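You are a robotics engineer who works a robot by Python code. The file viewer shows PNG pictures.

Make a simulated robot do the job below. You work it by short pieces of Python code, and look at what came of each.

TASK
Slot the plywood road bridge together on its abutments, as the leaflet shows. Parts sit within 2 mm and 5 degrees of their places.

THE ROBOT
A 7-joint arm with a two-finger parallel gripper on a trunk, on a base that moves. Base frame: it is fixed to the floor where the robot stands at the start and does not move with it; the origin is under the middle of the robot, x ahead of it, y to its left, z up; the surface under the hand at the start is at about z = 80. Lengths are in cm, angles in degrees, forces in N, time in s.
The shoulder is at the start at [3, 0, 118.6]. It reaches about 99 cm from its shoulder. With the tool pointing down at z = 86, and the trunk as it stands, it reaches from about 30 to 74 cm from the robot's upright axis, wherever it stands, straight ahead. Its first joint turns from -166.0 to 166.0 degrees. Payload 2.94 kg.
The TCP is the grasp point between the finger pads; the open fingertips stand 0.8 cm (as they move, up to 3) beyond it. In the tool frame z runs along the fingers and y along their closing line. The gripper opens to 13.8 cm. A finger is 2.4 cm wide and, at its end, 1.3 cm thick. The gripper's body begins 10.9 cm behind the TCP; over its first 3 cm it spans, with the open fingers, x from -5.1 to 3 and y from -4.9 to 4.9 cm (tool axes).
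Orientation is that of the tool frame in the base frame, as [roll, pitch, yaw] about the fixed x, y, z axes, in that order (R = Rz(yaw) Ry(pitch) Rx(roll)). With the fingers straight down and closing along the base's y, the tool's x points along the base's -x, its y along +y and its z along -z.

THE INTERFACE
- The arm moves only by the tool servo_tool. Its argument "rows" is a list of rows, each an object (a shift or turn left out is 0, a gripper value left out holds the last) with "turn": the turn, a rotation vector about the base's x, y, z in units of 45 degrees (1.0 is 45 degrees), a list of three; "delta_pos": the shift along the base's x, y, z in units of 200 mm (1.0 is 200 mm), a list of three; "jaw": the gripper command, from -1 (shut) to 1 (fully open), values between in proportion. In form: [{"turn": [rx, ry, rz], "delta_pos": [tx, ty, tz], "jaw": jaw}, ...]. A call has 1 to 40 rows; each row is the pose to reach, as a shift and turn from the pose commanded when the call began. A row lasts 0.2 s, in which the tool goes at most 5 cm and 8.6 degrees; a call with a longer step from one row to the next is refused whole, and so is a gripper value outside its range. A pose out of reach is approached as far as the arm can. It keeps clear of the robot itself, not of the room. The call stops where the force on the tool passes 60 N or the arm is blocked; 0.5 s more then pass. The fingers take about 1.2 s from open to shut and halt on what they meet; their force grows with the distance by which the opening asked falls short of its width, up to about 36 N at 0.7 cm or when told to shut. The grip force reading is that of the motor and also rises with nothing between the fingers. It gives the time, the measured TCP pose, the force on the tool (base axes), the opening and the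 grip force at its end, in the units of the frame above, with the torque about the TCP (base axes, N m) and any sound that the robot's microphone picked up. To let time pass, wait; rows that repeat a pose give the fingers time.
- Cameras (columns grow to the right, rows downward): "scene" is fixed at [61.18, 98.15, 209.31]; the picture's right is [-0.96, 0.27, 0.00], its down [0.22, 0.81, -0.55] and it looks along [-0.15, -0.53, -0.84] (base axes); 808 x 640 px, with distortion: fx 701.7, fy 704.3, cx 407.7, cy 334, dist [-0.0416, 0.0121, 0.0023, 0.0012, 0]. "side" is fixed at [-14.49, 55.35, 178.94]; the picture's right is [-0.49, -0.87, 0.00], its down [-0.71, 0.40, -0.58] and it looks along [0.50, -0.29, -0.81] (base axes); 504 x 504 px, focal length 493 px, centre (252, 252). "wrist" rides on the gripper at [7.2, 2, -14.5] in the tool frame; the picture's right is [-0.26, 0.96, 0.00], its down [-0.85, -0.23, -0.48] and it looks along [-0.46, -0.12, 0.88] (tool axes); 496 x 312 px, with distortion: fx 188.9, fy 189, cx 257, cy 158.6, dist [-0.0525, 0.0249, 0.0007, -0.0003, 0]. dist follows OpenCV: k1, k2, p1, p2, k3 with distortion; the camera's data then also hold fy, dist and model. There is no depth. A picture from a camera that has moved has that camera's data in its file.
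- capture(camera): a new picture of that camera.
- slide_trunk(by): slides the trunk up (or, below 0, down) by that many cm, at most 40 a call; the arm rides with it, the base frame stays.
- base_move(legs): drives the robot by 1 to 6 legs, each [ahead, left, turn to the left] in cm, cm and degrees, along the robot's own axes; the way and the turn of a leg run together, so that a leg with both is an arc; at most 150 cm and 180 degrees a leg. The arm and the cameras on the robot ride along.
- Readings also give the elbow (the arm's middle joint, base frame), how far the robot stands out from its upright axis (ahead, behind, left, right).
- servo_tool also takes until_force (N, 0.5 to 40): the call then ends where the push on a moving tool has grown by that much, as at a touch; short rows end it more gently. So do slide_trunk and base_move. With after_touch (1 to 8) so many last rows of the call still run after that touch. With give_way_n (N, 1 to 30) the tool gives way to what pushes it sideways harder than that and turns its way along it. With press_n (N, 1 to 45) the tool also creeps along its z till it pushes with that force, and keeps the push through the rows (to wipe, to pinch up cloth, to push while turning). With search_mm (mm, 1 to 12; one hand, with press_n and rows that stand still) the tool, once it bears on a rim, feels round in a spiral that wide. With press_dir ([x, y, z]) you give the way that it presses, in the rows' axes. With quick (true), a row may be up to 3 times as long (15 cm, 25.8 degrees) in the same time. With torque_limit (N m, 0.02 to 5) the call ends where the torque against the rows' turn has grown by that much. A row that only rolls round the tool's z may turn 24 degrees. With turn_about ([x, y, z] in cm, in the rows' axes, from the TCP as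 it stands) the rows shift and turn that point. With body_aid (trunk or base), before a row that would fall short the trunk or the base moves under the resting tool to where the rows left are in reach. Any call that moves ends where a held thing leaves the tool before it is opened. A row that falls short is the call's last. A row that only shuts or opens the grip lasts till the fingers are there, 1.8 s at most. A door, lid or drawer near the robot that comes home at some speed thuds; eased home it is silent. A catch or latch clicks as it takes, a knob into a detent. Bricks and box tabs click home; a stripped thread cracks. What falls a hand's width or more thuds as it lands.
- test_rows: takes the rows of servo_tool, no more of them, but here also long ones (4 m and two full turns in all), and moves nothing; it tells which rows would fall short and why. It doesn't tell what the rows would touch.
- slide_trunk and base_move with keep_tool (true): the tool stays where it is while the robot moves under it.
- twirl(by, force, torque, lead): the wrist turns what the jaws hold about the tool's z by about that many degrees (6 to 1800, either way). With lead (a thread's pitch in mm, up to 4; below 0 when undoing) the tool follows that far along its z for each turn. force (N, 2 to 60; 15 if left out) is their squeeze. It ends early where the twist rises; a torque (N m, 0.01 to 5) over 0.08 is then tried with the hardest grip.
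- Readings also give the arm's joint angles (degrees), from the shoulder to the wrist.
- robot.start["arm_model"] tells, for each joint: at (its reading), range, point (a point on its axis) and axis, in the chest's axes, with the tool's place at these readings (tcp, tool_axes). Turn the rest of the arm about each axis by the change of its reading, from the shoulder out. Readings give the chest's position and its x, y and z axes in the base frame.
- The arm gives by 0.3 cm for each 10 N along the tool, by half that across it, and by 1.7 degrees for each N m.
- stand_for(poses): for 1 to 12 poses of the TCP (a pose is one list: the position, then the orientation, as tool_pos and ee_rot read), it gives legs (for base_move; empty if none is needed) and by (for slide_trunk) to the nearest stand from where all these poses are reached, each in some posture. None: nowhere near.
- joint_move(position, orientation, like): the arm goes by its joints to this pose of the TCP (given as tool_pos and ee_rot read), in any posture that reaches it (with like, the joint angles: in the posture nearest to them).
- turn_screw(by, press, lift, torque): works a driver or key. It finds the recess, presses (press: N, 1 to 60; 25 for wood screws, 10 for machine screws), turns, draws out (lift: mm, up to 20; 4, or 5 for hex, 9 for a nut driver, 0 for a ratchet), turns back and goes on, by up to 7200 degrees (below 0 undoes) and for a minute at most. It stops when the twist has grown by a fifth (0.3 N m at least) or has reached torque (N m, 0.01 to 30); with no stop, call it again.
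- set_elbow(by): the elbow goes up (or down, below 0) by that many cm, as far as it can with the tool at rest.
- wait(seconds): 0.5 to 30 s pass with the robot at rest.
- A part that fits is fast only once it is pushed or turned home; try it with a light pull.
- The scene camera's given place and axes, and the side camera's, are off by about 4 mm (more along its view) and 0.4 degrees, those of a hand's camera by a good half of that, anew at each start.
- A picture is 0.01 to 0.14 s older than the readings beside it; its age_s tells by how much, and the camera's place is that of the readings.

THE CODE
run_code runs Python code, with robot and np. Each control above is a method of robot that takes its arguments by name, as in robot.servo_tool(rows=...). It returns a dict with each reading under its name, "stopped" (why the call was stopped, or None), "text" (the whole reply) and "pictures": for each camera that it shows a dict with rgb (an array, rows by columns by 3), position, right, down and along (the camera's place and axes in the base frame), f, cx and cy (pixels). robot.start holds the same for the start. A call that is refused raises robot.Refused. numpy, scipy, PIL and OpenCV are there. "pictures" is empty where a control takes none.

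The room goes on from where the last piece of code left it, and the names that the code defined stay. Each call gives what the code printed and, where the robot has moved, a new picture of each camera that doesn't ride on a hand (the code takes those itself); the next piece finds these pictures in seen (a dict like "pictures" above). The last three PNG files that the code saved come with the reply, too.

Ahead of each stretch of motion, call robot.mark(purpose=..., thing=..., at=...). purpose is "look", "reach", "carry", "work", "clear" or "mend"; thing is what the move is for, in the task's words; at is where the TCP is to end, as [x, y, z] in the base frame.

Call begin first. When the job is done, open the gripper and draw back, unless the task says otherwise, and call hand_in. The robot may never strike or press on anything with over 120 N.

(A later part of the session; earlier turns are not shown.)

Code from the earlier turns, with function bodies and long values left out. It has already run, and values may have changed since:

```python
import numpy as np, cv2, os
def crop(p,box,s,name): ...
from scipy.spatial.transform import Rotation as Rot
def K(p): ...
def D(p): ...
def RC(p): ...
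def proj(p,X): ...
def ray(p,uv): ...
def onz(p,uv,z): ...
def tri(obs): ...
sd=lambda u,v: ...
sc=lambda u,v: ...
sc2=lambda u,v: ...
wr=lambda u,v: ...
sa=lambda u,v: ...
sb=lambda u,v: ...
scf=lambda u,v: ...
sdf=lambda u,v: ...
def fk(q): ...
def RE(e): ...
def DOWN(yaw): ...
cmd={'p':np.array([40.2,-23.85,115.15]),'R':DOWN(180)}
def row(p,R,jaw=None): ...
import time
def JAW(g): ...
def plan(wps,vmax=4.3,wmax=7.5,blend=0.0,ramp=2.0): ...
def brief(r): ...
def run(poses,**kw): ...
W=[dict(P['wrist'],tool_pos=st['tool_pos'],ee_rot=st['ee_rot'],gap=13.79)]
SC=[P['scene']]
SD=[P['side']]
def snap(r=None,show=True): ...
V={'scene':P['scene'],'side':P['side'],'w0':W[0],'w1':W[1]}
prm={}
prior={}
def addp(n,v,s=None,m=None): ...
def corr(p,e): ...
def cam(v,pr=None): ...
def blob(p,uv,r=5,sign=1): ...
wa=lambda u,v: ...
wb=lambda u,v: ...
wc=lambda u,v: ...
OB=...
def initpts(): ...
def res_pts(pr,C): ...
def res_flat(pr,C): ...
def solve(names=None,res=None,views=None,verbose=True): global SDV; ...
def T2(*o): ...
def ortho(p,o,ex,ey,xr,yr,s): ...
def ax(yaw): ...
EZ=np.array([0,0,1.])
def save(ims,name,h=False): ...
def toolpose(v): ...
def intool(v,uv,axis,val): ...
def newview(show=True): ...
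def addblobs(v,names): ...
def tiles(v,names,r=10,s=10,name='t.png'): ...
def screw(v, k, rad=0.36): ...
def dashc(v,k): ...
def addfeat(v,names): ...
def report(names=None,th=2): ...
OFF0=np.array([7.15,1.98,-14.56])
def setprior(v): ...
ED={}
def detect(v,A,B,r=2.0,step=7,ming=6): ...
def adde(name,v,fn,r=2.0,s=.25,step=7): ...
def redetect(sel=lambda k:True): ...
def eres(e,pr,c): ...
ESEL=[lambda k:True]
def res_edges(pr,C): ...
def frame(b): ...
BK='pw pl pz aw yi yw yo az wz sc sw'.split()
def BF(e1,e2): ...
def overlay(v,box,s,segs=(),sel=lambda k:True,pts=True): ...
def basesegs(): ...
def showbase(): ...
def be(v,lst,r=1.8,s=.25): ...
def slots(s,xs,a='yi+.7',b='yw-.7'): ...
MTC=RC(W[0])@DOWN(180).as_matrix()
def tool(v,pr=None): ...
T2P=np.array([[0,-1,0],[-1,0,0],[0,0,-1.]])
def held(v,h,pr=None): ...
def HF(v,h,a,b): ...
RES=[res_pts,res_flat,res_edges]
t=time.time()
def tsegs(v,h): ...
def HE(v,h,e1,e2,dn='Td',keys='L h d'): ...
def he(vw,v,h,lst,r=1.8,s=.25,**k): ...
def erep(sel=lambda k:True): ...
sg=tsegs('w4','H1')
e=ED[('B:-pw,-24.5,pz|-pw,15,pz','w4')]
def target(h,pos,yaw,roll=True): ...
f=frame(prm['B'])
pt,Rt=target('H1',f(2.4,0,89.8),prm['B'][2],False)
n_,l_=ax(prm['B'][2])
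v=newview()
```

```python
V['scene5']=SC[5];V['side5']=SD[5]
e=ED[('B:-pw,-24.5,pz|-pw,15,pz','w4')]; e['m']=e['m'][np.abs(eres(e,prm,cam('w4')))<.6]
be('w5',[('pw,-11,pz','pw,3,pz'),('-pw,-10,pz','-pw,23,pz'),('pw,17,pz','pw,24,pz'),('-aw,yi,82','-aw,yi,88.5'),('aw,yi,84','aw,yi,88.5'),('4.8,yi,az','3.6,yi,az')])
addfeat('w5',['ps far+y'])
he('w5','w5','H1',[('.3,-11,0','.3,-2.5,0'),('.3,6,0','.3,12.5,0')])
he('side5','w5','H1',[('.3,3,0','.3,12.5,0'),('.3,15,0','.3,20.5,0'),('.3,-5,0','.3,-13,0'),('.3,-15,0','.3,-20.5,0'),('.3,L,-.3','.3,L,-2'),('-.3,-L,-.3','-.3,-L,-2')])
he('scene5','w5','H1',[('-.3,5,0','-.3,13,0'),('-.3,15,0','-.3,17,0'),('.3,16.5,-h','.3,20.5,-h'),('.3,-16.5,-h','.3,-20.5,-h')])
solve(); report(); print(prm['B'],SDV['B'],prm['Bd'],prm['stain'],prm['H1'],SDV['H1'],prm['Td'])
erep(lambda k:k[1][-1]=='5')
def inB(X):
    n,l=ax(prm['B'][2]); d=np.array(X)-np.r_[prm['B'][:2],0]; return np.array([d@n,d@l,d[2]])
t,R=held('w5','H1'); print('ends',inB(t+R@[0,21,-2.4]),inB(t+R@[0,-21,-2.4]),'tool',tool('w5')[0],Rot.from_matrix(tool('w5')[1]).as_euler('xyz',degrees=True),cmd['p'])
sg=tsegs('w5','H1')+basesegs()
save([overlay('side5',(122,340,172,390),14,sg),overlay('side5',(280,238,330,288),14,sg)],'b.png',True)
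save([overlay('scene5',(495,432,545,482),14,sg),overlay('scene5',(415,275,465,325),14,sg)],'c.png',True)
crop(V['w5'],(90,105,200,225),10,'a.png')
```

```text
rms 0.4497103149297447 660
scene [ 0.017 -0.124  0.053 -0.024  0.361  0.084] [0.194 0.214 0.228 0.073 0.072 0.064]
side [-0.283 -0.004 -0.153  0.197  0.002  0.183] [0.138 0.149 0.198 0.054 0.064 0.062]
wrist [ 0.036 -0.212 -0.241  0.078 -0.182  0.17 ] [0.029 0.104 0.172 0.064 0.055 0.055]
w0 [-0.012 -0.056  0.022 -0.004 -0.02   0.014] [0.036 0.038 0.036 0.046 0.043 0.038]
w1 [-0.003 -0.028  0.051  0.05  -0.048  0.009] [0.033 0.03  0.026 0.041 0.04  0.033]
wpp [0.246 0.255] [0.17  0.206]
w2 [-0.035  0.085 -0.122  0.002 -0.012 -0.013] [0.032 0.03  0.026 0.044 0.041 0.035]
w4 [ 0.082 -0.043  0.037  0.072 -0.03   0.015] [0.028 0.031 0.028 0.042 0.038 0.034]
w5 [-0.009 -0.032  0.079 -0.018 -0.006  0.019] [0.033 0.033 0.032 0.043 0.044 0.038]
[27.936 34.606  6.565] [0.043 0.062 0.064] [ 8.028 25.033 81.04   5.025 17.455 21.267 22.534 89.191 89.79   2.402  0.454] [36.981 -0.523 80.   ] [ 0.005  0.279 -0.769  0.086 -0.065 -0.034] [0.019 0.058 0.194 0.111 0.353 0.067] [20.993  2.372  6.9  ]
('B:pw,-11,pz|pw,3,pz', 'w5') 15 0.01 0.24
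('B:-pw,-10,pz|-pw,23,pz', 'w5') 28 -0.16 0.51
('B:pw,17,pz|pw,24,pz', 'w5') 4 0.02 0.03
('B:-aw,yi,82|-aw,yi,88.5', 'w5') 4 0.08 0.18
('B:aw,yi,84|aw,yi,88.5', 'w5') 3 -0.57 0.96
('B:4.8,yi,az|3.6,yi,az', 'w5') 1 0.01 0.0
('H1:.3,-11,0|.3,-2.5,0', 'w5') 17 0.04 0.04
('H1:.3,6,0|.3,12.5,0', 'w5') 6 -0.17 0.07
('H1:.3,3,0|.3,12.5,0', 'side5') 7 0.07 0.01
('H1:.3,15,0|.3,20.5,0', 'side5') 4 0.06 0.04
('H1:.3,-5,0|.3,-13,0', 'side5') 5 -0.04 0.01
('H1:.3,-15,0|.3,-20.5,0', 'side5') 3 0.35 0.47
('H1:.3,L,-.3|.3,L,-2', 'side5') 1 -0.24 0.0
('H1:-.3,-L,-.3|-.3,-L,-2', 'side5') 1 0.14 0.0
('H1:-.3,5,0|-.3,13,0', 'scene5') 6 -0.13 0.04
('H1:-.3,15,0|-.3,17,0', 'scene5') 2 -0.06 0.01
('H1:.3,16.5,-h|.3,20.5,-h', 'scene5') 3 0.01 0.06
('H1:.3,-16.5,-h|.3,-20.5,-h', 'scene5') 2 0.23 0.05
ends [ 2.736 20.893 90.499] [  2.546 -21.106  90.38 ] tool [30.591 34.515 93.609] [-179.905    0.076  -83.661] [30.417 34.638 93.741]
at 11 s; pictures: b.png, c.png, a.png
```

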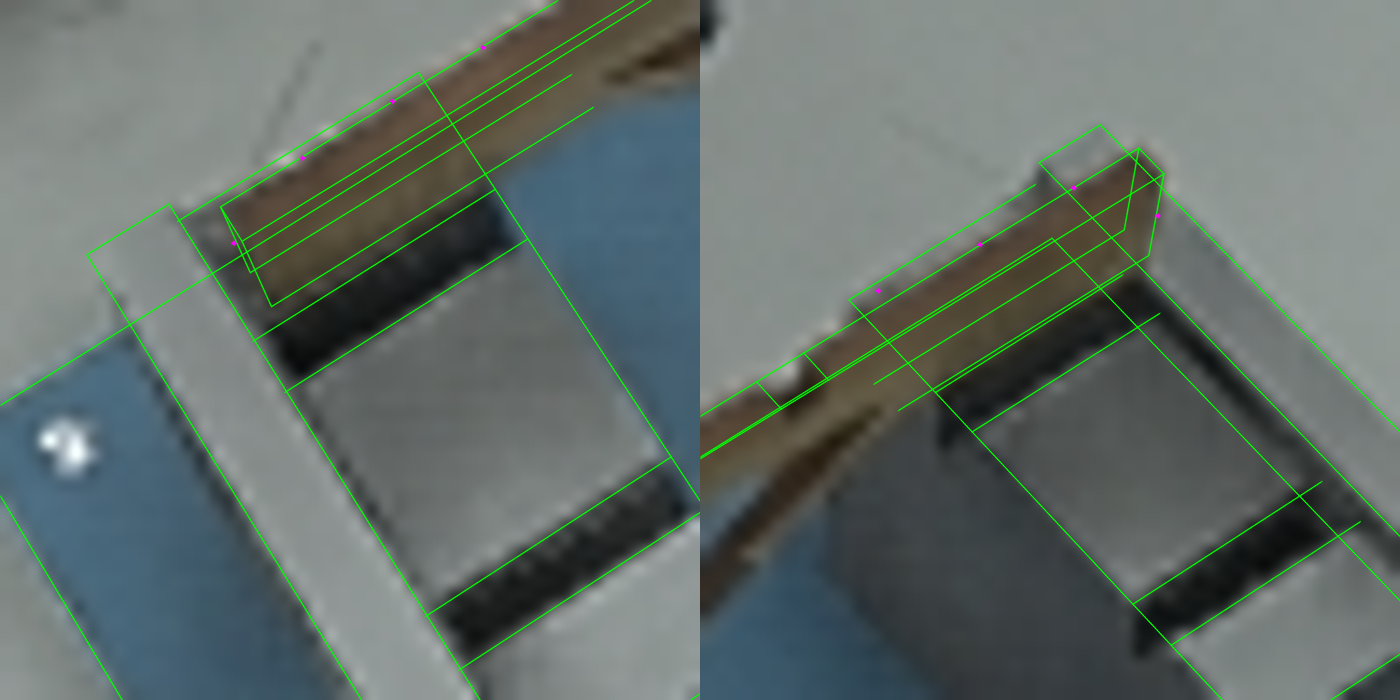

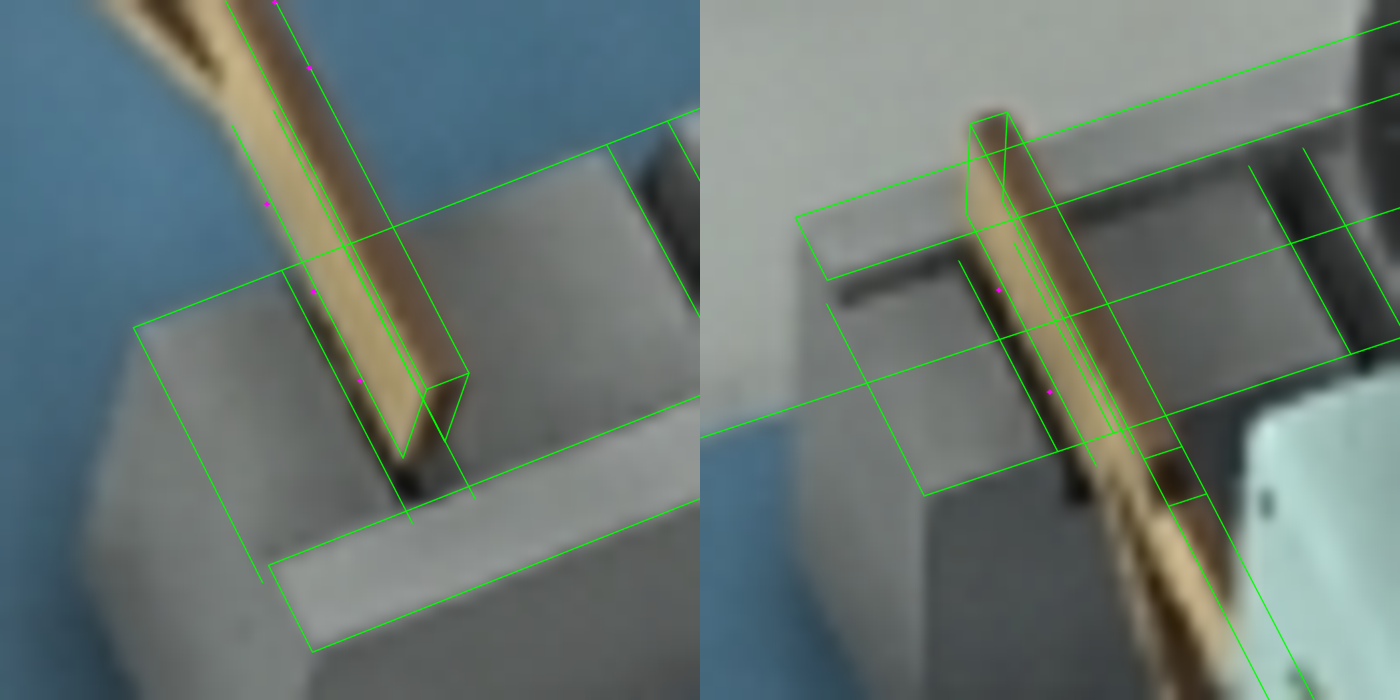

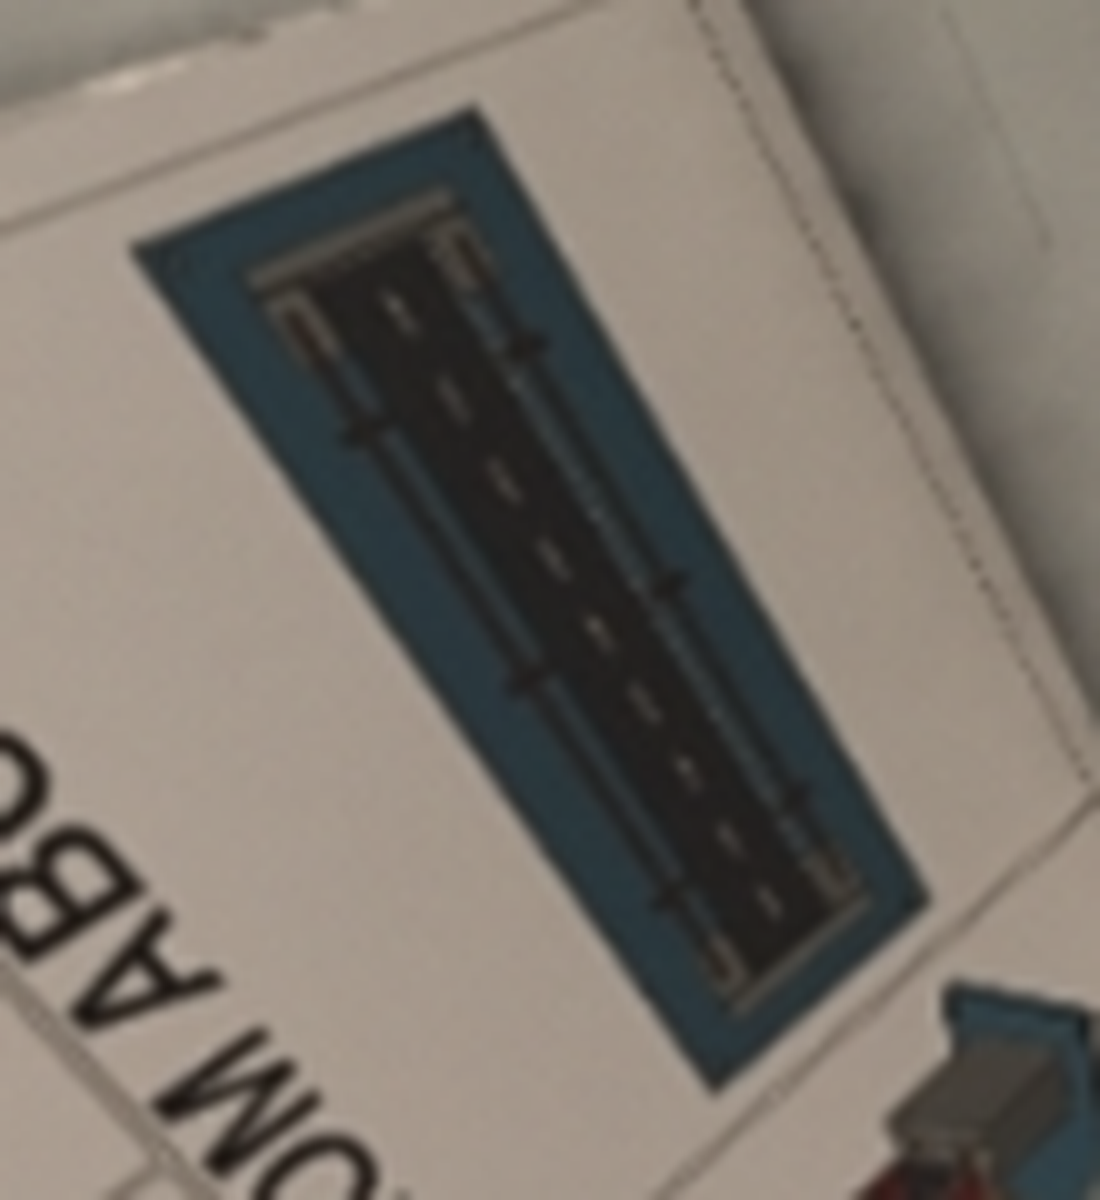

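```python
def prune(th=.55):
    for k,e in ED.items():
        if len(e['m']): e['m']=e['m'][np.abs(eres(e,prm,cam(k[1])))<th]
prune(); solve(); print(prm['B'],prm['H1'])
def corrected(v,h,pos,yaw,roll=False):
    pt,Rt=target(h,pos,yaw,roll); t,R=tool(v)
    dR=Rt*Rot.from_matrix(R).inv(); print('shift',pt-t,'turn',dR.as_rotvec(degrees=True))
    return cmd['p']+pt-t,dR*cmd['R']
f=frame(prm['B'])
pc,Rc=corrected('w5','H1',f(2.4,0,89.8),prm['B'][2])
r=run([(pc+EZ*2.6,Rc,None),(pc+EZ*2.1,Rc,None)],until_force=4)
v=newview(False); setprior(v)
def plate_obs(v):
    be(v,[('pw,-10,pz','pw,2,pz'),('-pw,-9,pz','-pw,23,pz'),('-aw,yi,82','-aw,yi,88')])
def local(v,extra=()):
    i=v[1:]; vs=[k for k in V if k in (v,'side'+i,'scene'+i)]
    solve([v]+list(extra),[res_edges]+([res_pts] if any(o[1] in vs for o in OB) else []),vs)
def truss_obs(v,h):
    i=int(v[1:]); V[f'scene{i}']=SC[i];V[f'side{i}']=SD[i]
    he(v,v,h,[('.3,-11,0','.3,-2.5,0'),('.3,6,0','.3,12.5,0')])
    he(f'side{i}',v,h,[('.3,3,0','.3,12.5,0'),('.3,15,0','.3,20.5,0'),('.3,-5,0','.3,-13,0'),('.3,L,-.3','.3,L,-1.5'),('-.3,-L,-.3','-.3,-L,-1.5')])
    he(f'scene{i}',v,h,[('-.3,5,0','-.3,13,0'),('-.3,15,0','-.3,17,0')])
plate_obs(v); truss_obs(v,'H1'); local(v); prune(); local(v)
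def ends(v,h,pts):
    t,R=held(v,h); print('pts',*[inB(t+R@np.array(p,float)) for p in pts],'\n tool',tool(v)[0],Rot.from_matrix(tool(v)[1]).as_euler('xyz',degrees=True),'cmd',cmd['p'],cmd['R'].as_euler('xyz',degrees=True))
ends(v,'H1',[(0,21,-2.4),(0,-21,-2.4)])
```

```text
rms 0.3501649740989598 649
[27.931 34.601  6.576] [ 0.005  0.271 -0.768  0.101 -0.033 -0.034]
shift [-0.253  0.091 -3.028] turn [-0.205  0.087  0.266]
{'stopped': None, 'clock': 12.0, 'tool_pos': [30.27, 34.68, 92.68], 'ee_rot': [-179.9, 0.1, -83.1], 'wrist_force': [0.1, 0.2, -1.1], 'wrist_torque': [-0.02, 0.01, -0.02], 'finger_gap': 0.56, 'finger_force': 35.2, 'joint angles': [-29.7, 35.0, 27.0, 114.7, -26.3, 36.0, -22.8], 'chest position': [-0.01, -0.03, 118.56]}
    ["joints allow a turn about the tool's z of: [270.0, -180.0]"]
snap 6 [ 29.12  27.41 107.34] [-0.99   0.143 -0.001] [0.125 0.869 0.479] [ 0.07   0.474 -0.878]
w6 tool from cam [-179.908    0.07   -83.031] offset [  7.059   2.    -14.672]
rms 0.5870381296700494 100
rms 0.36461678556563654 91
pts [ 2.253 21.121 89.661] [  2.465 -20.879  89.518] 
 tool [30.284 34.712 92.757] [-179.93     0.094  -83.101] cmd [30.164 34.729 92.813] [179.889  -0.091 -83.066]
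at 12 s; pictures: scene, side
```

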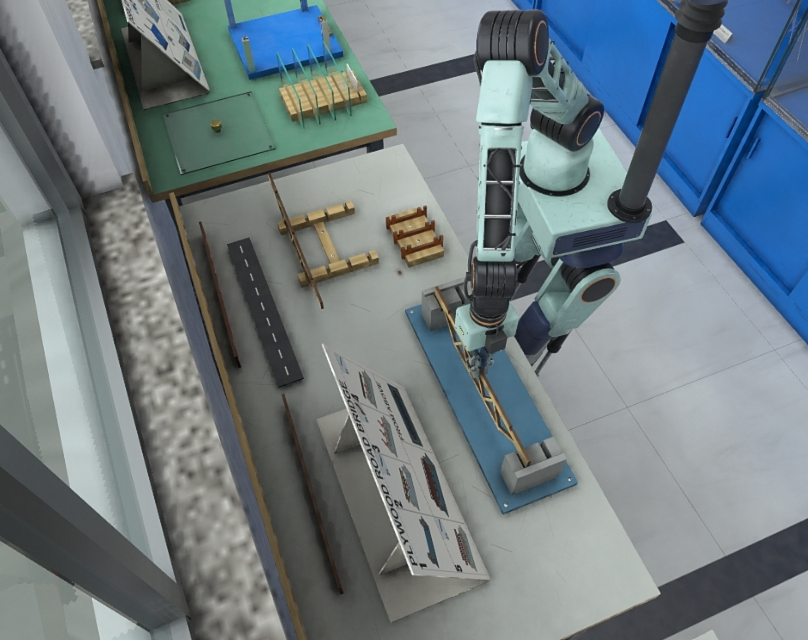

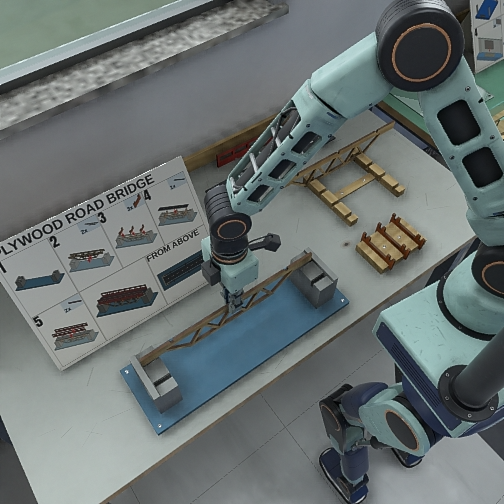

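```python
n_,l_=ax(prm['B'][2])
pc=pc-l_*0.09+n_*0.03; Rc=Rot.from_euler('z',-.22,degrees=True)*Rc
r=run([(pc+EZ*z,Rc,None) for z in [1.8,1.5,1.2,.9,.6,.3,0,-.3]],until_force=6)
v=newview(False); setprior(v)
plate_obs(v); truss_obs(v,'H1'); local(v); prune(); local(v)
ends(v,'H1',[(0,21,-2.4),(0,-21,-2.4)])
def endpics(i,sg=()):
    V.setdefault(f'side{i}',SD[i]);V.setdefault(f'scene{i}',SC[i])
    save([np.concatenate([overlay(f'side{i}',(122,340,182,400),11,sg,pts=False),overlay(f'side{i}',(280,238,340,298),11,sg,pts=False)],1),
    np.concatenate([overlay(f'scene{i}',(497,425,557,485),11,sg,pts=False),overlay(f'scene{i}',(415,270,475,330),11,sg,pts=False)],1)],'c.png')
endpics(7)
```

```text
{'stopped': "stopped in row 8: the force on the tool changed by as much as was asked; the commanded pose now lies on the row's line, as far along as the tool got", 'clock': 14.3, 'tool_pos': [30.4, 34.74, 90.79], 'ee_rot': [-179.8, -0.1, -83.4], 'wrist_force': [0.6, 0.3, 0.8], 'wrist_torque': [0.04, 0.01, -0.06], 'finger_gap': 0.56, 'finger_force': 35.0, 'joint angles': [-31.1, 37.4, 25.2, 114.7, -27.9, 33.7, -21.4], 'chest position': [-0.01, -0.04, 118.55]}
    ["joints allow a turn about the tool's z of: [270.0, -180.0]", "stopped in row 8: the force on the tool changed by as much as was asked; the commanded pose now lies on the row's line, as far along as the tool got"]
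snap 7 [ 29.11  27.35 105.31] [-0.989  0.146 -0.001] [0.128 0.87  0.476] [ 0.07  0.47 -0.88]
w7 tool from cam [-179.988   -0.127  -83.211] offset [  7.218   2.151 -14.504]
rms 0.5707659549623513 102
rms 0.41186686457246 91
pts [ 2.328 21.074 87.559] [  2.389 -20.925  87.572] 
 tool [30.288 34.677 90.734] [-179.963   -0.118  -83.306] cmd [30.4  34.74 90.79] [179.889  -0.091 -83.286]
at 14 s; pictures: scene, side, c.png
```

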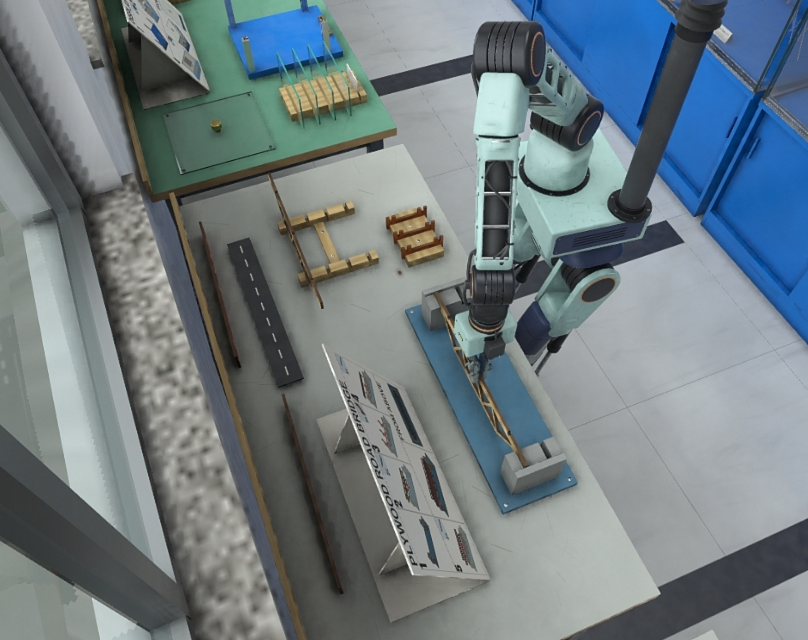

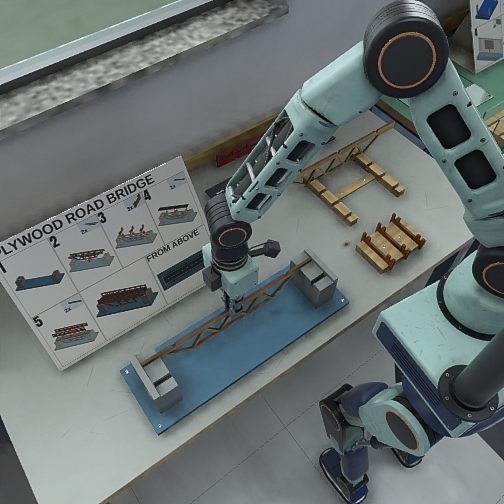

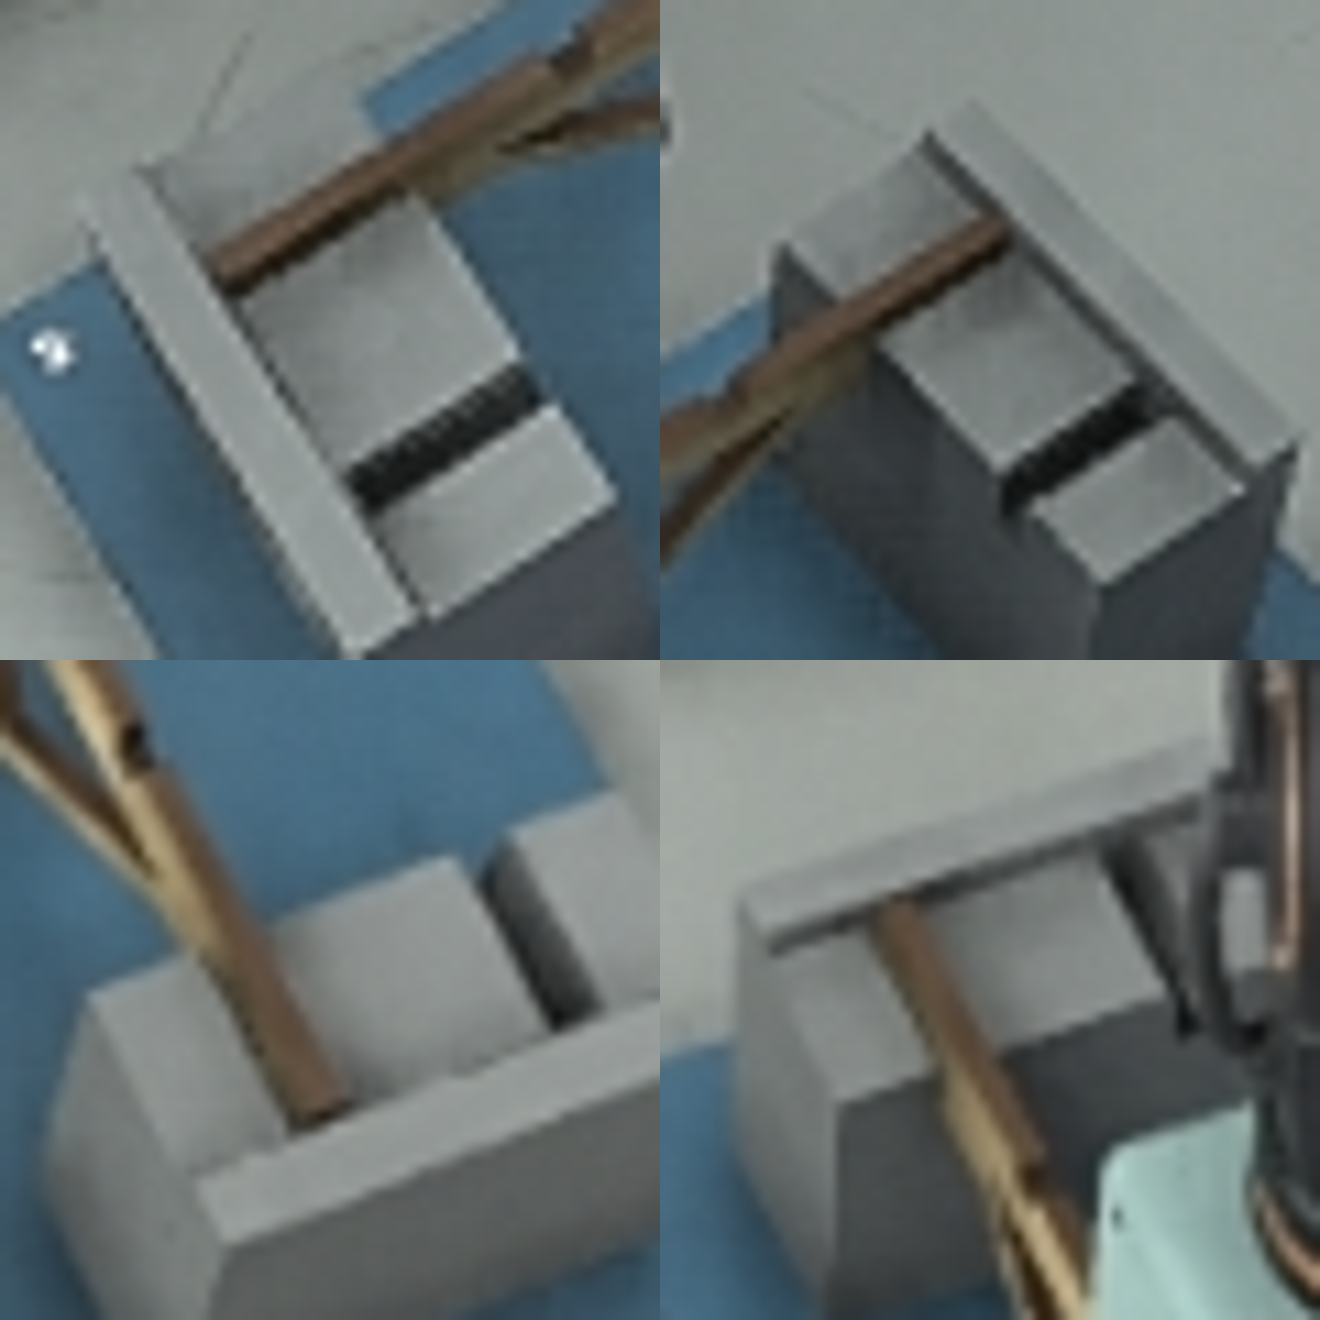

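```python
cmd['p']=np.r_[pc[:2],90.75]
robot.mark(purpose='work',thing='first truss',at=[30.3,34.7,90.7])
p0=cmd['p'].copy()
r=run([(p0-EZ*z,Rc,None) for z in [.25,.5,.5]])
v=newview(False); setprior(v)
plate_obs(v); truss_obs(v,'H1'); local(v); prune(); local(v)
ends(v,'H1',[(0,21,-2.4),(0,-21,-2.4)])
for c,L,box in [('side',SD,(150,330,200,360)),('side',SD,(255,262,300,300)),('scene',SC,(490,400,525,455))]:
    a,b=[x['rgb'][box[1]:box[3],box[0]:box[2]].astype('f4').mean(2) for x in L[-2:]]
    w=np.eye(2,3,dtype='f4'); print(c,np.abs(a-b).mean(),np.abs(a-b).max())
```

```text
{'stopped': None, 'clock': 15.0, 'tool_pos': [30.39, 34.74, 90.78], 'ee_rot': [-179.7, -0.1, -83.4], 'wrist_force': [-0.3, -1.0, 13.8], 'wrist_torque': [-0.07, 0.02, -0.07], 'finger_gap': 0.56, 'finger_force': 35.4, 'joint angles': [-31.3, 37.6, 25.1, 114.5, -28.0, 33.7, -21.3], 'chest position': [-0.06, -0.07, 118.77]}
    ["joints allow a turn about the tool's z of: [270.0, -180.0]"]
snap 8 [ 29.08  27.35 105.3 ] [-0.989  0.146 -0.002] [0.127 0.87  0.476] [ 0.072  0.471 -0.879]
w8 tool from cam [-179.894   -0.129  -83.21 ] offset [  7.216   2.148 -14.508]
rms 0.5872165569583035 102
rms 0.4925564960453967 91
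pts [ 2.329 21.124 87.556] [  2.386 -20.876  87.557] 
 tool [30.277 34.725 90.725] [-179.871   -0.102  -83.312] cmd [30.204 34.643 90.25 ] [179.889  -0.091 -83.286]
side 1.0208888 16.0
side 1.2787524 30.0
scene 1.1194805 25.333336
at 15 s; pictures: scene, side
```

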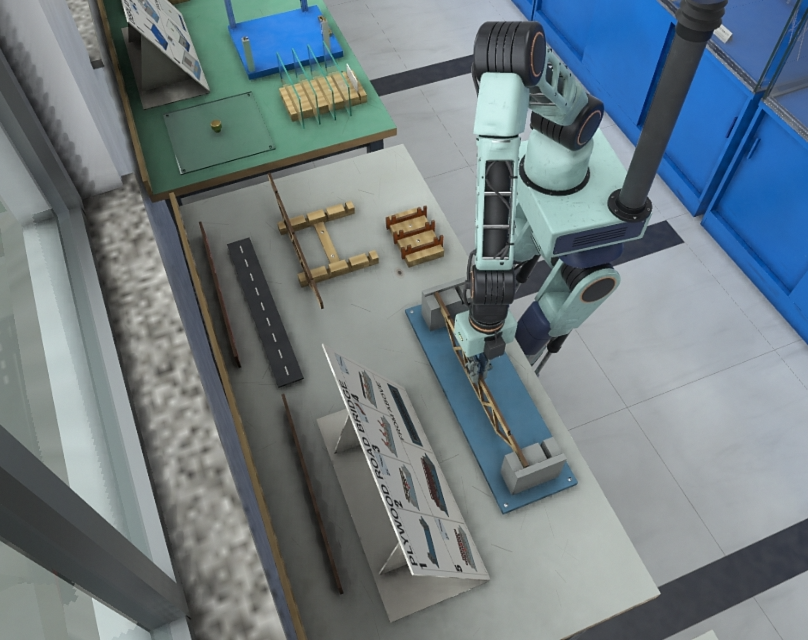

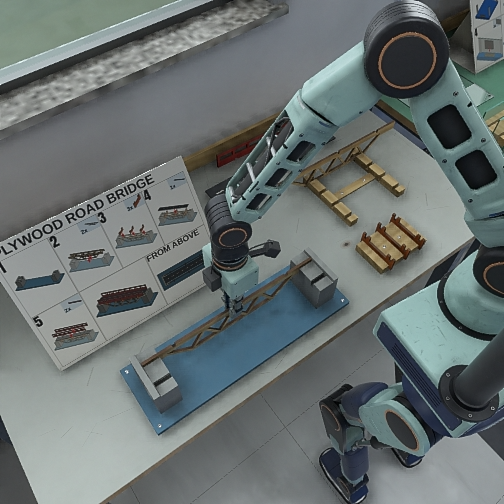

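```python
def partpose(h,pr=None):
    e=(pr or prm)[h]; return e[:3],Rot.from_euler('xyz',e[3:],degrees=True).as_matrix()
def PE(h,e1,e2,dn='Td',keys='L h d'):
    code=compile(f'np.array([({e1}),({e2})],float)','','eval'); ks=keys.split()
    def fn(pr):
        t,R=partpose(h,pr); X=t+eval(code,dict(zip(ks,pr[dn]),np=np))@R.T; return X[0],X[1]
    return fn
def pe(v,h,lst,r=1.8,s=.25,**k):
    for e in lst: adde(h+':'+e[0]+'|'+e[1],v,PE(h,*e,**k),r,s)
def psolve(hs,extra=()):
    ESEL[0]=lambda k:k[0].split(':')[0] in hs
    try: solve(list(hs)+list(extra),[res_edges],sorted(set(k[1] for k in ED if ESEL[0](k))))
    finally: ESEL[0]=lambda k:True
print('F mid notch',*T2(('w1',wa(553,1028)),('side',sd(886,402)[1])))
addp('T2',[59.1,-12.1,87.5,0,0,6.5],[1,1,.3,.1,2,1])
pe('w1','T2',[('.3,-12.5,0','.3,-1,0'),('.3,10,0','.3,13,0'),('.3,15,0','.3,20,0'),('.2,21,0','-.2,21,0'),('.2,-13.54,0','-.2,-13.54,0'),('.2,-14.46,0','-.2,-14.46,0'),('.2,-.46,0','-.2,-.46,0')])
pe('w2','T2',[('.3,-11,0','.3,-1,0'),('.2,-.46,0','-.2,-.46,0')])
pe('side','T2',[('.3,1,0','.3,7,0'),('.3,15,0','.3,20.5,0'),('.3,-1,0','.3,-13,0'),('.3,L,-.3','.3,L,-2'),('-.3,16.5,-h','-.3,20.5,-h')])
pe('scene','T2',[('-.3,15,0','-.3,20,0'),('-.3,-8,0','-.3,-13,0')])
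psolve(['T2']); redetect(lambda k:k[0][:2]=='T2'); psolve(['T2']); print(prm['T2'],SDV['T2']); erep(lambda k:k[0][:2]=='T2')
n_,l_=ax(6.5)
save([ortho(cam(v),[59.1,-12.1,82.4],n_,l_,(-18,3),(-11,-6),70) for v in ['w1','w2','scene7']],'a.png')
```

```text
F mid notch [ 59.122 -12.169  87.45 ] [-0.1  0.1  0.1  0.1]
rms 0.7489314787099758 66
rms 0.37731856051139984 67
[ 59.015 -12.19   87.731   0.005   0.192   6.593] [0.014 0.014 0.028 0.079 1.263 0.052]
('T2:.3,-12.5,0|.3,-1,0', 'w1') 14 -0.12 0.15
('T2:.3,10,0|.3,13,0', 'w1') 1 -0.0 0.0
('T2:.3,15,0|.3,20,0', 'w1') 3 0.0 0.04
('T2:.2,21,0|-.2,21,0', 'w1') 1 -0.04 0.0
('T2:.2,-13.54,0|-.2,-13.54,0', 'w1') 1 0.11 0.0
('T2:.2,-14.46,0|-.2,-14.46,0', 'w1') 1 0.02 0.0
('T2:.2,-.46,0|-.2,-.46,0', 'w1') 1 0.39 0.0
('T2:.3,-11,0|.3,-1,0', 'w2') 19 0.1 0.03
('T2:.2,-.46,0|-.2,-.46,0', 'w2') 1 -0.49 0.0
('T2:.3,1,0|.3,7,0', 'side') 3 0.0 0.04
('T2:.3,15,0|.3,20.5,0', 'side') 3 0.03 0.01
('T2:.3,-1,0|.3,-13,0', 'side') 5 -0.02 0.02
('T2:.3,L,-.3|.3,L,-2', 'side') 1 -0.0 0.0
('T2:-.3,16.5,-h|-.3,20.5,-h', 'side') 2 -0.01 0.04
('T2:-.3,15,0|-.3,20,0', 'scene') 3 -0.03 0.09
('T2:-.3,-8,0|-.3,-13,0', 'scene') 2 0.12 0.04
at 15 s; pictures: a.png
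```

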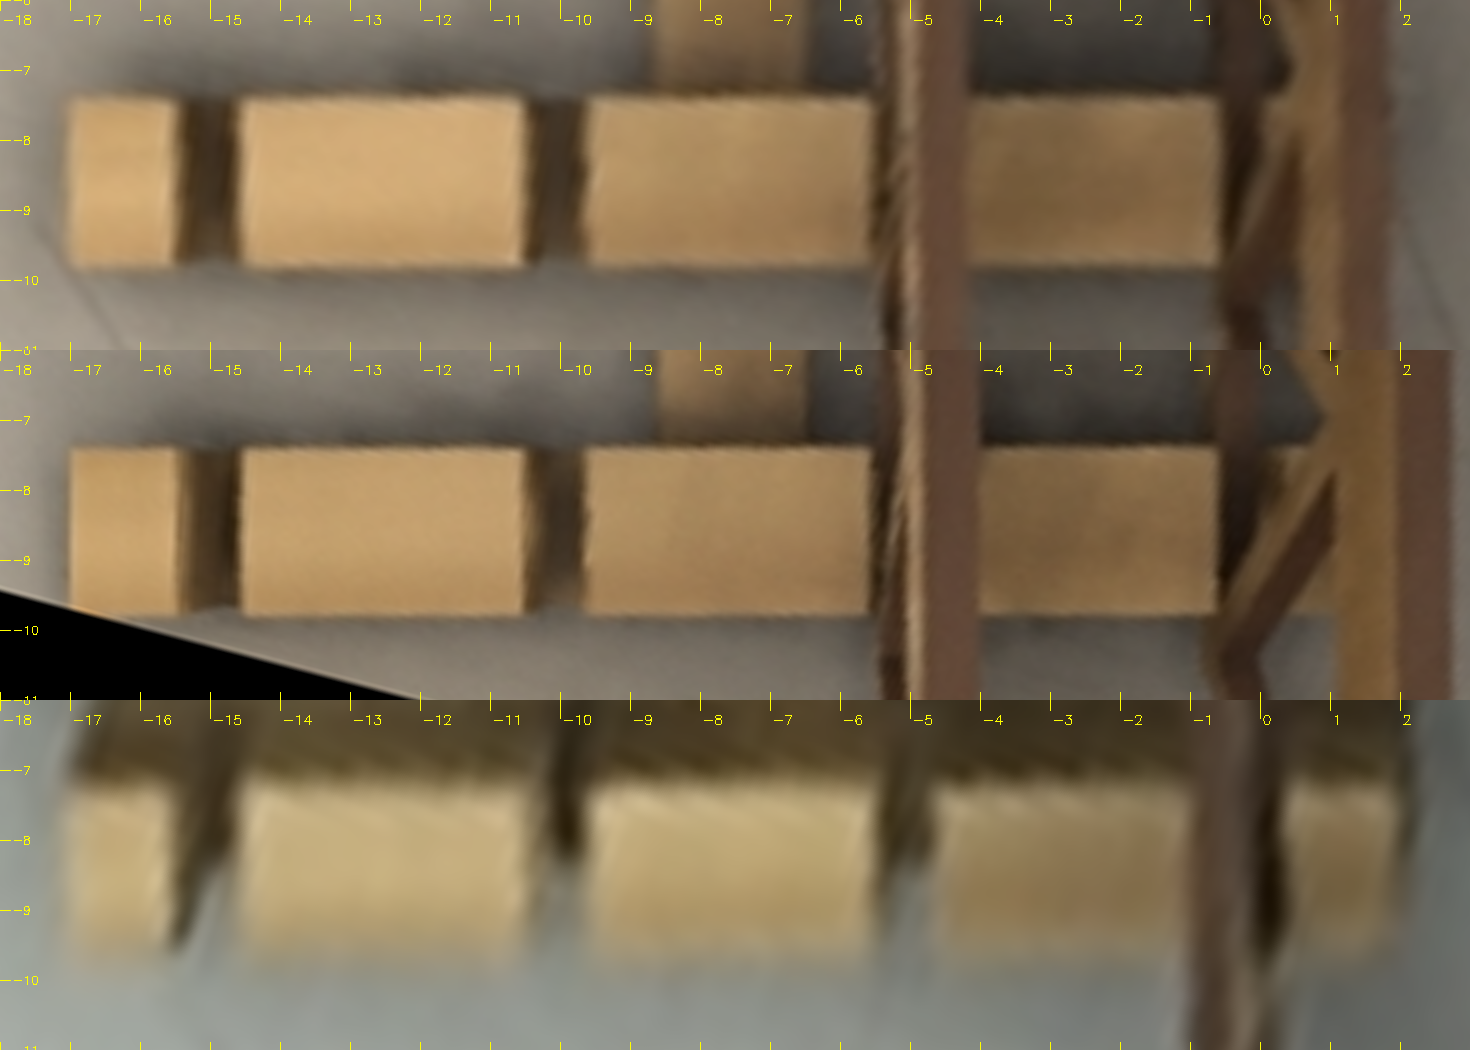

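```python
robot.mark(purpose='clear',thing='first truss',at=[30.3,34.7,96])
p0=np.array([30.24,34.68,90.7])
r=run([(p0,Rc,None),(p0,Rc,JAW(3.0))])
robot.mark(purpose='reach',thing='second truss',at=[59.0,-12.2,88.4])
R0=DOWN(276.55)
ps_=plan([(p0+EZ*6.5,R0),([58.98,-12.15,97],R0),([58.98,-12.15,88.4],R0)],vmax=4.3,blend=0.8,ramp=3)
r=run(ps_)
v=newview(); setprior(v)
```

```text
{'stopped': None, 'clock': 15.9, 'tool_pos': [30.39, 34.74, 90.78], 'ee_rot': [-179.7, -0.1, -83.4], 'wrist_force': [-0.3, -0.1, -0.1], 'wrist_torque': [-0.01, 0.0, -0.01], 'finger_gap': 3.0, 'finger_force': 0.0, 'joint angles': [-31.2, 37.4, 25.1, 114.7, -28.0, 33.6, -21.3], 'chest position': [0.02, 0.05, 118.73]}
    ["joints allow a turn about the tool's z of: [270.0, -180.0]"]
{'stopped': None, 'clock': 20.2, 'tool_pos': [59.11, -12.13, 88.33], 'ee_rot': [-179.7, -0.1, -83.3], 'wrist_force': [-0.7, 0.1, -0.5], 'wrist_torque': [0.02, 0.02, 0.0], 'finger_gap': 3.0, 'finger_force': 0.1, 'joint angles': [26.4, 53.9, 21.8, 84.0, -24.2, 46.6, -92.8], 'chest position': [0.02, 0.06, 118.73]}
    ["joints allow a turn about the tool's z of: [320.0, -100.0]"]
snap 9 [ 57.9  -19.42 102.99] [-0.989  0.147 -0.003] [0.128 0.87  0.476] [ 0.072  0.47  -0.879]
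w9 tool from cam [-179.887   -0.131  -83.245] offset [  7.131   2.03  -14.648]
at 20 s; pictures: scene, side, w.png
```

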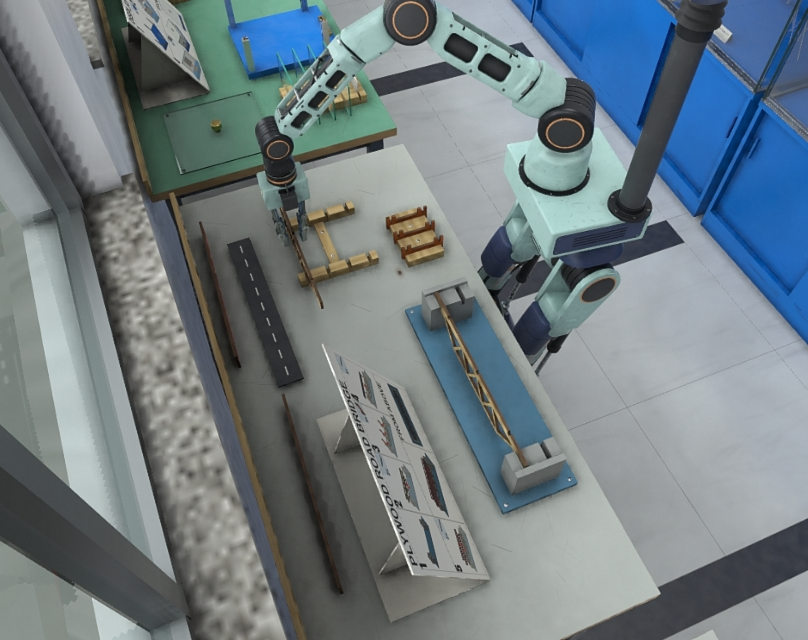

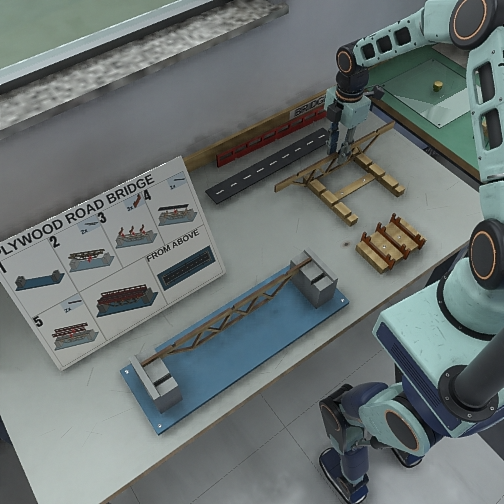

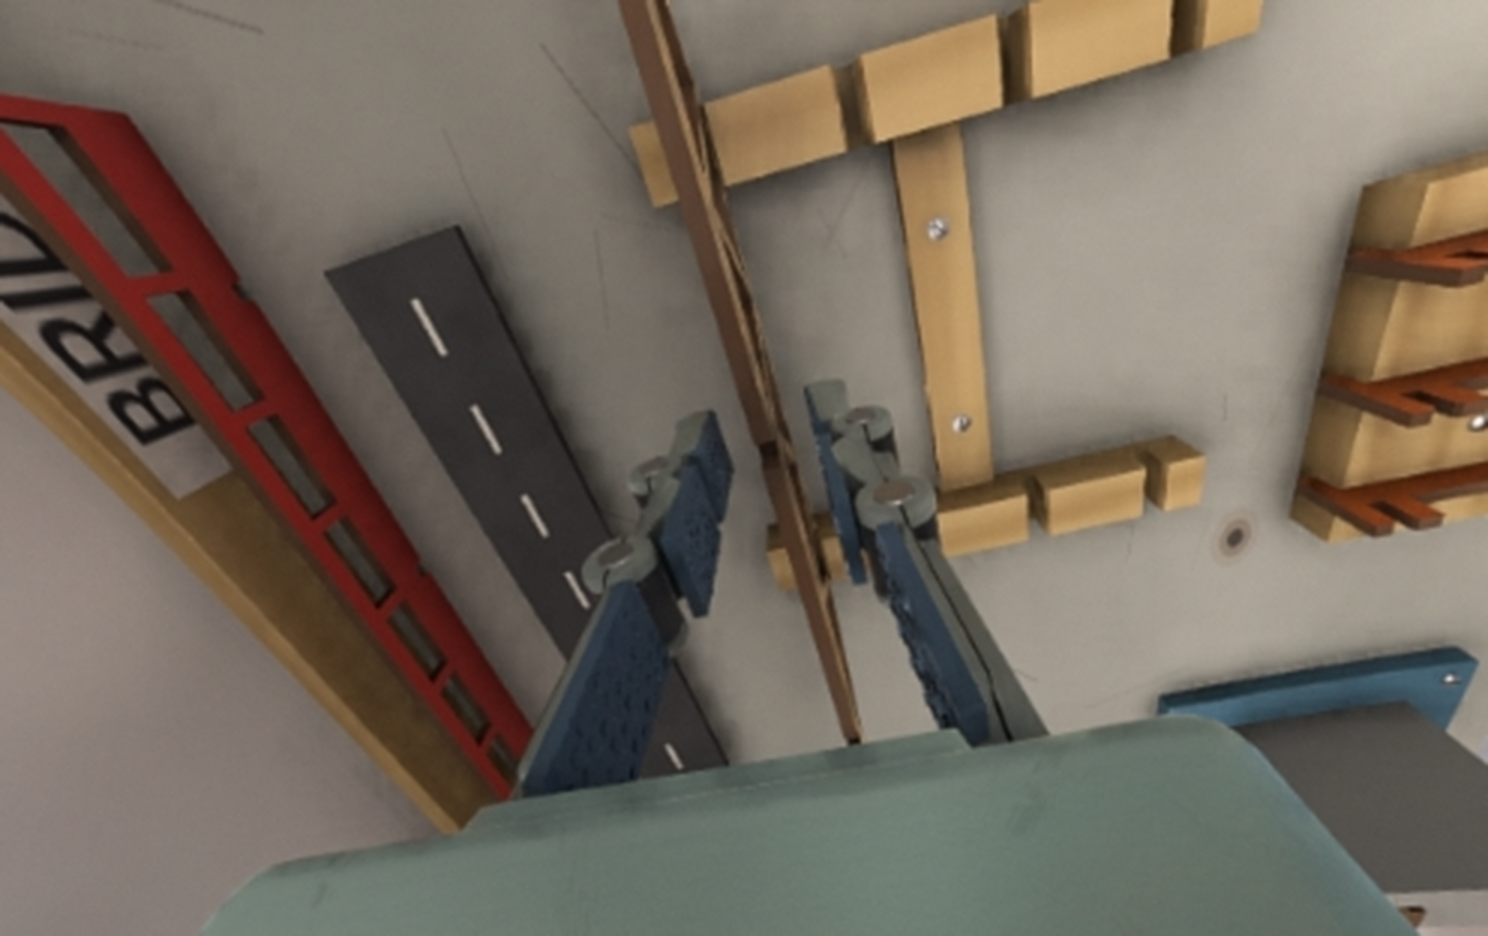

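```python
# the views with the truss in contact are left out of the calibration
def dropviews(ids):
    for i in ids:
        for v in (f'w{i}',f'side{i}',f'scene{i}'):
            for k in [k for k in ED if k[1]==v]: ED.pop(k)
dropviews([7,8])
addfeat('w9',['dash0','dash1','dash2','stain','scr3','scr4','ps near-y']); solve(['w9'],[res_pts],['w9'])
addfeat('w9',['dash0','dash1','dash2','stain','scr3','scr4','ps near-y'])
pe('w9','T2',[('.3,-11,0','.3,-1,0'),('.3,2,0','.3,12,0'),('.2,-.46,0','-.2,-.46,0'),('.2,.46,0','-.2,.46,0')])
def full():
    vs=sorted(set(k[1] for k in ED)|set(o[1] for o in OB))
    solve([n for n in prm if n not in V or n in vs or n in('scene','side')],RES,vs)
full(); print(prm['B'],prm['T2'],prm['H1'],prm['wrist'],prm['stain']); erep(lambda k:k[1]=='w9')
def grasp_offset(v,part):
    t,R=tool(v); R=R@T2P; tp,Rp=partpose(part); return np.r_[R.T@(tp-t),Rot.from_matrix(R.T@Rp).as_rotvec(degrees=True)]
g=grasp_offset('w9','T2'); print(g)
addp('H2',[0,g[1],g[2],g[3],0,0],[.02,.05,.1,.3,.3,.1])
r=run([(cmd['p'],cmd['R'],-1.0)])
assert 0.4<r['finger_gap']<0.7
f=frame(prm['B']); n_,l_=ax(prm['B'][2])
pt,Rt=target('H2',f(-2.4,0,89.95),prm['B'][2],False); print(pt)
robot.mark(purpose='carry',thing='second truss',at=list(map(float,pt)))
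ps_=plan([(cmd['p']+EZ*6.6,cmd['R']),([48,-2,100],Rt),(pt-l_*17+EZ*9.3+n_*1,Rt),(pt-l_*5+EZ*8,Rt),(pt+EZ*4.2,Rt),(pt+EZ*3.2,Rt)],vmax=4.2,blend=0.8,ramp=3)
ps_+=[(pt+EZ*3.0,Rt,None),(pt+EZ*2.9,Rt,None)]
r=run(ps_)
v=newview(); setprior(v)
plate_obs(v); truss_obs(v,'H2'); local(v,['H2']); prune(); local(v,['H2']); print(prm['H2'])
ends(v,'H2',[(0,21,-2.4),(0,-21,-2.4)])
endpics(int(v[1:]),tsegs(v,'H2'))
```

```text
rms 0.7273925853450409 20
rms 0.3521839850710154 858
[27.928 34.621  6.6  ] [ 59.036 -12.179  87.673  -0.004   0.166   6.619] [ 0.006  0.28  -0.826  0.115  0.029 -0.025] [ 0.028 -0.253 -0.172  0.125 -0.205  0.196] [36.994 -0.524 79.928]
('T2:.3,-11,0|.3,-1,0', 'w9') 20 0.0 0.08
('T2:.3,2,0|.3,12,0', 'w9') 9 0.01 0.04
('T2:.2,-.46,0|-.2,-.46,0', 'w9') 1 -0.19 0.0
('T2:.2,.46,0|-.2,.46,0', 'w9') 1 0.11 0.0
[-0.025 -0.09  -0.676  0.092  0.322 -0.134]
{'stopped': None, 'clock': 20.9, 'tool_pos': [59.12, -12.13, 88.33], 'ee_rot': [-179.7, -0.1, -83.3], 'wrist_force': [-0.4, 0.0, 1.2], 'wrist_torque': [0.01, -0.01, -0.02], 'finger_gap': 0.59, 'finger_force': 35.0, 'joint angles': [26.4, 53.9, 21.8, 84.0, -24.3, 46.6, -92.8], 'chest position': [0.02, 0.05, 118.73]}
    ['mean force: [0.02, -0.15, 0.1]', "joints allow a turn about the tool's z of: [320.0, -100.0]"]
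[25.533 34.435 90.625]
{'stopped': None, 'clock': 25.5, 'tool_pos': [25.8, 34.62, 93.32], 'ee_rot': [-179.9, -0.2, -83.4], 'wrist_force': [0.5, -0.6, -0.5], 'wrist_torque': [0.01, 0.02, -0.03], 'finger_gap': 0.59, 'finger_force': 35.2, 'joint angles': [-30.1, 32.3, 31.5, 120.1, -29.0, 35.2, -14.8], 'chest position': [0.03, 0.06, 118.73]}
    ["joints allow a turn about the tool's z of: [260.0, -190.0]"]
snap 10 [ 24.53  27.2  107.99] [-0.989  0.149 -0.   ] [0.131 0.871 0.473] [ 0.071  0.468 -0.881]
w10 tool from cam [179.943  -0.269 -83.363] offset [  7.292   2.134 -14.634]
rms 0.9450645041161927 101
rms 0.3113881442518046 88
[ 0.018 -0.072 -0.638  0.119 -0.016 -0.023]
pts [-2.204 21.113 90.28 ] [ -2.183 -20.887  90.365] 
 tool [25.71  34.559 93.361] [179.97   -0.236 -83.348] cmd [25.533 34.435 93.525] [180.     -0.092 -83.4  ]
at 25 s; pictures: scene, side, w.png, c.png
```

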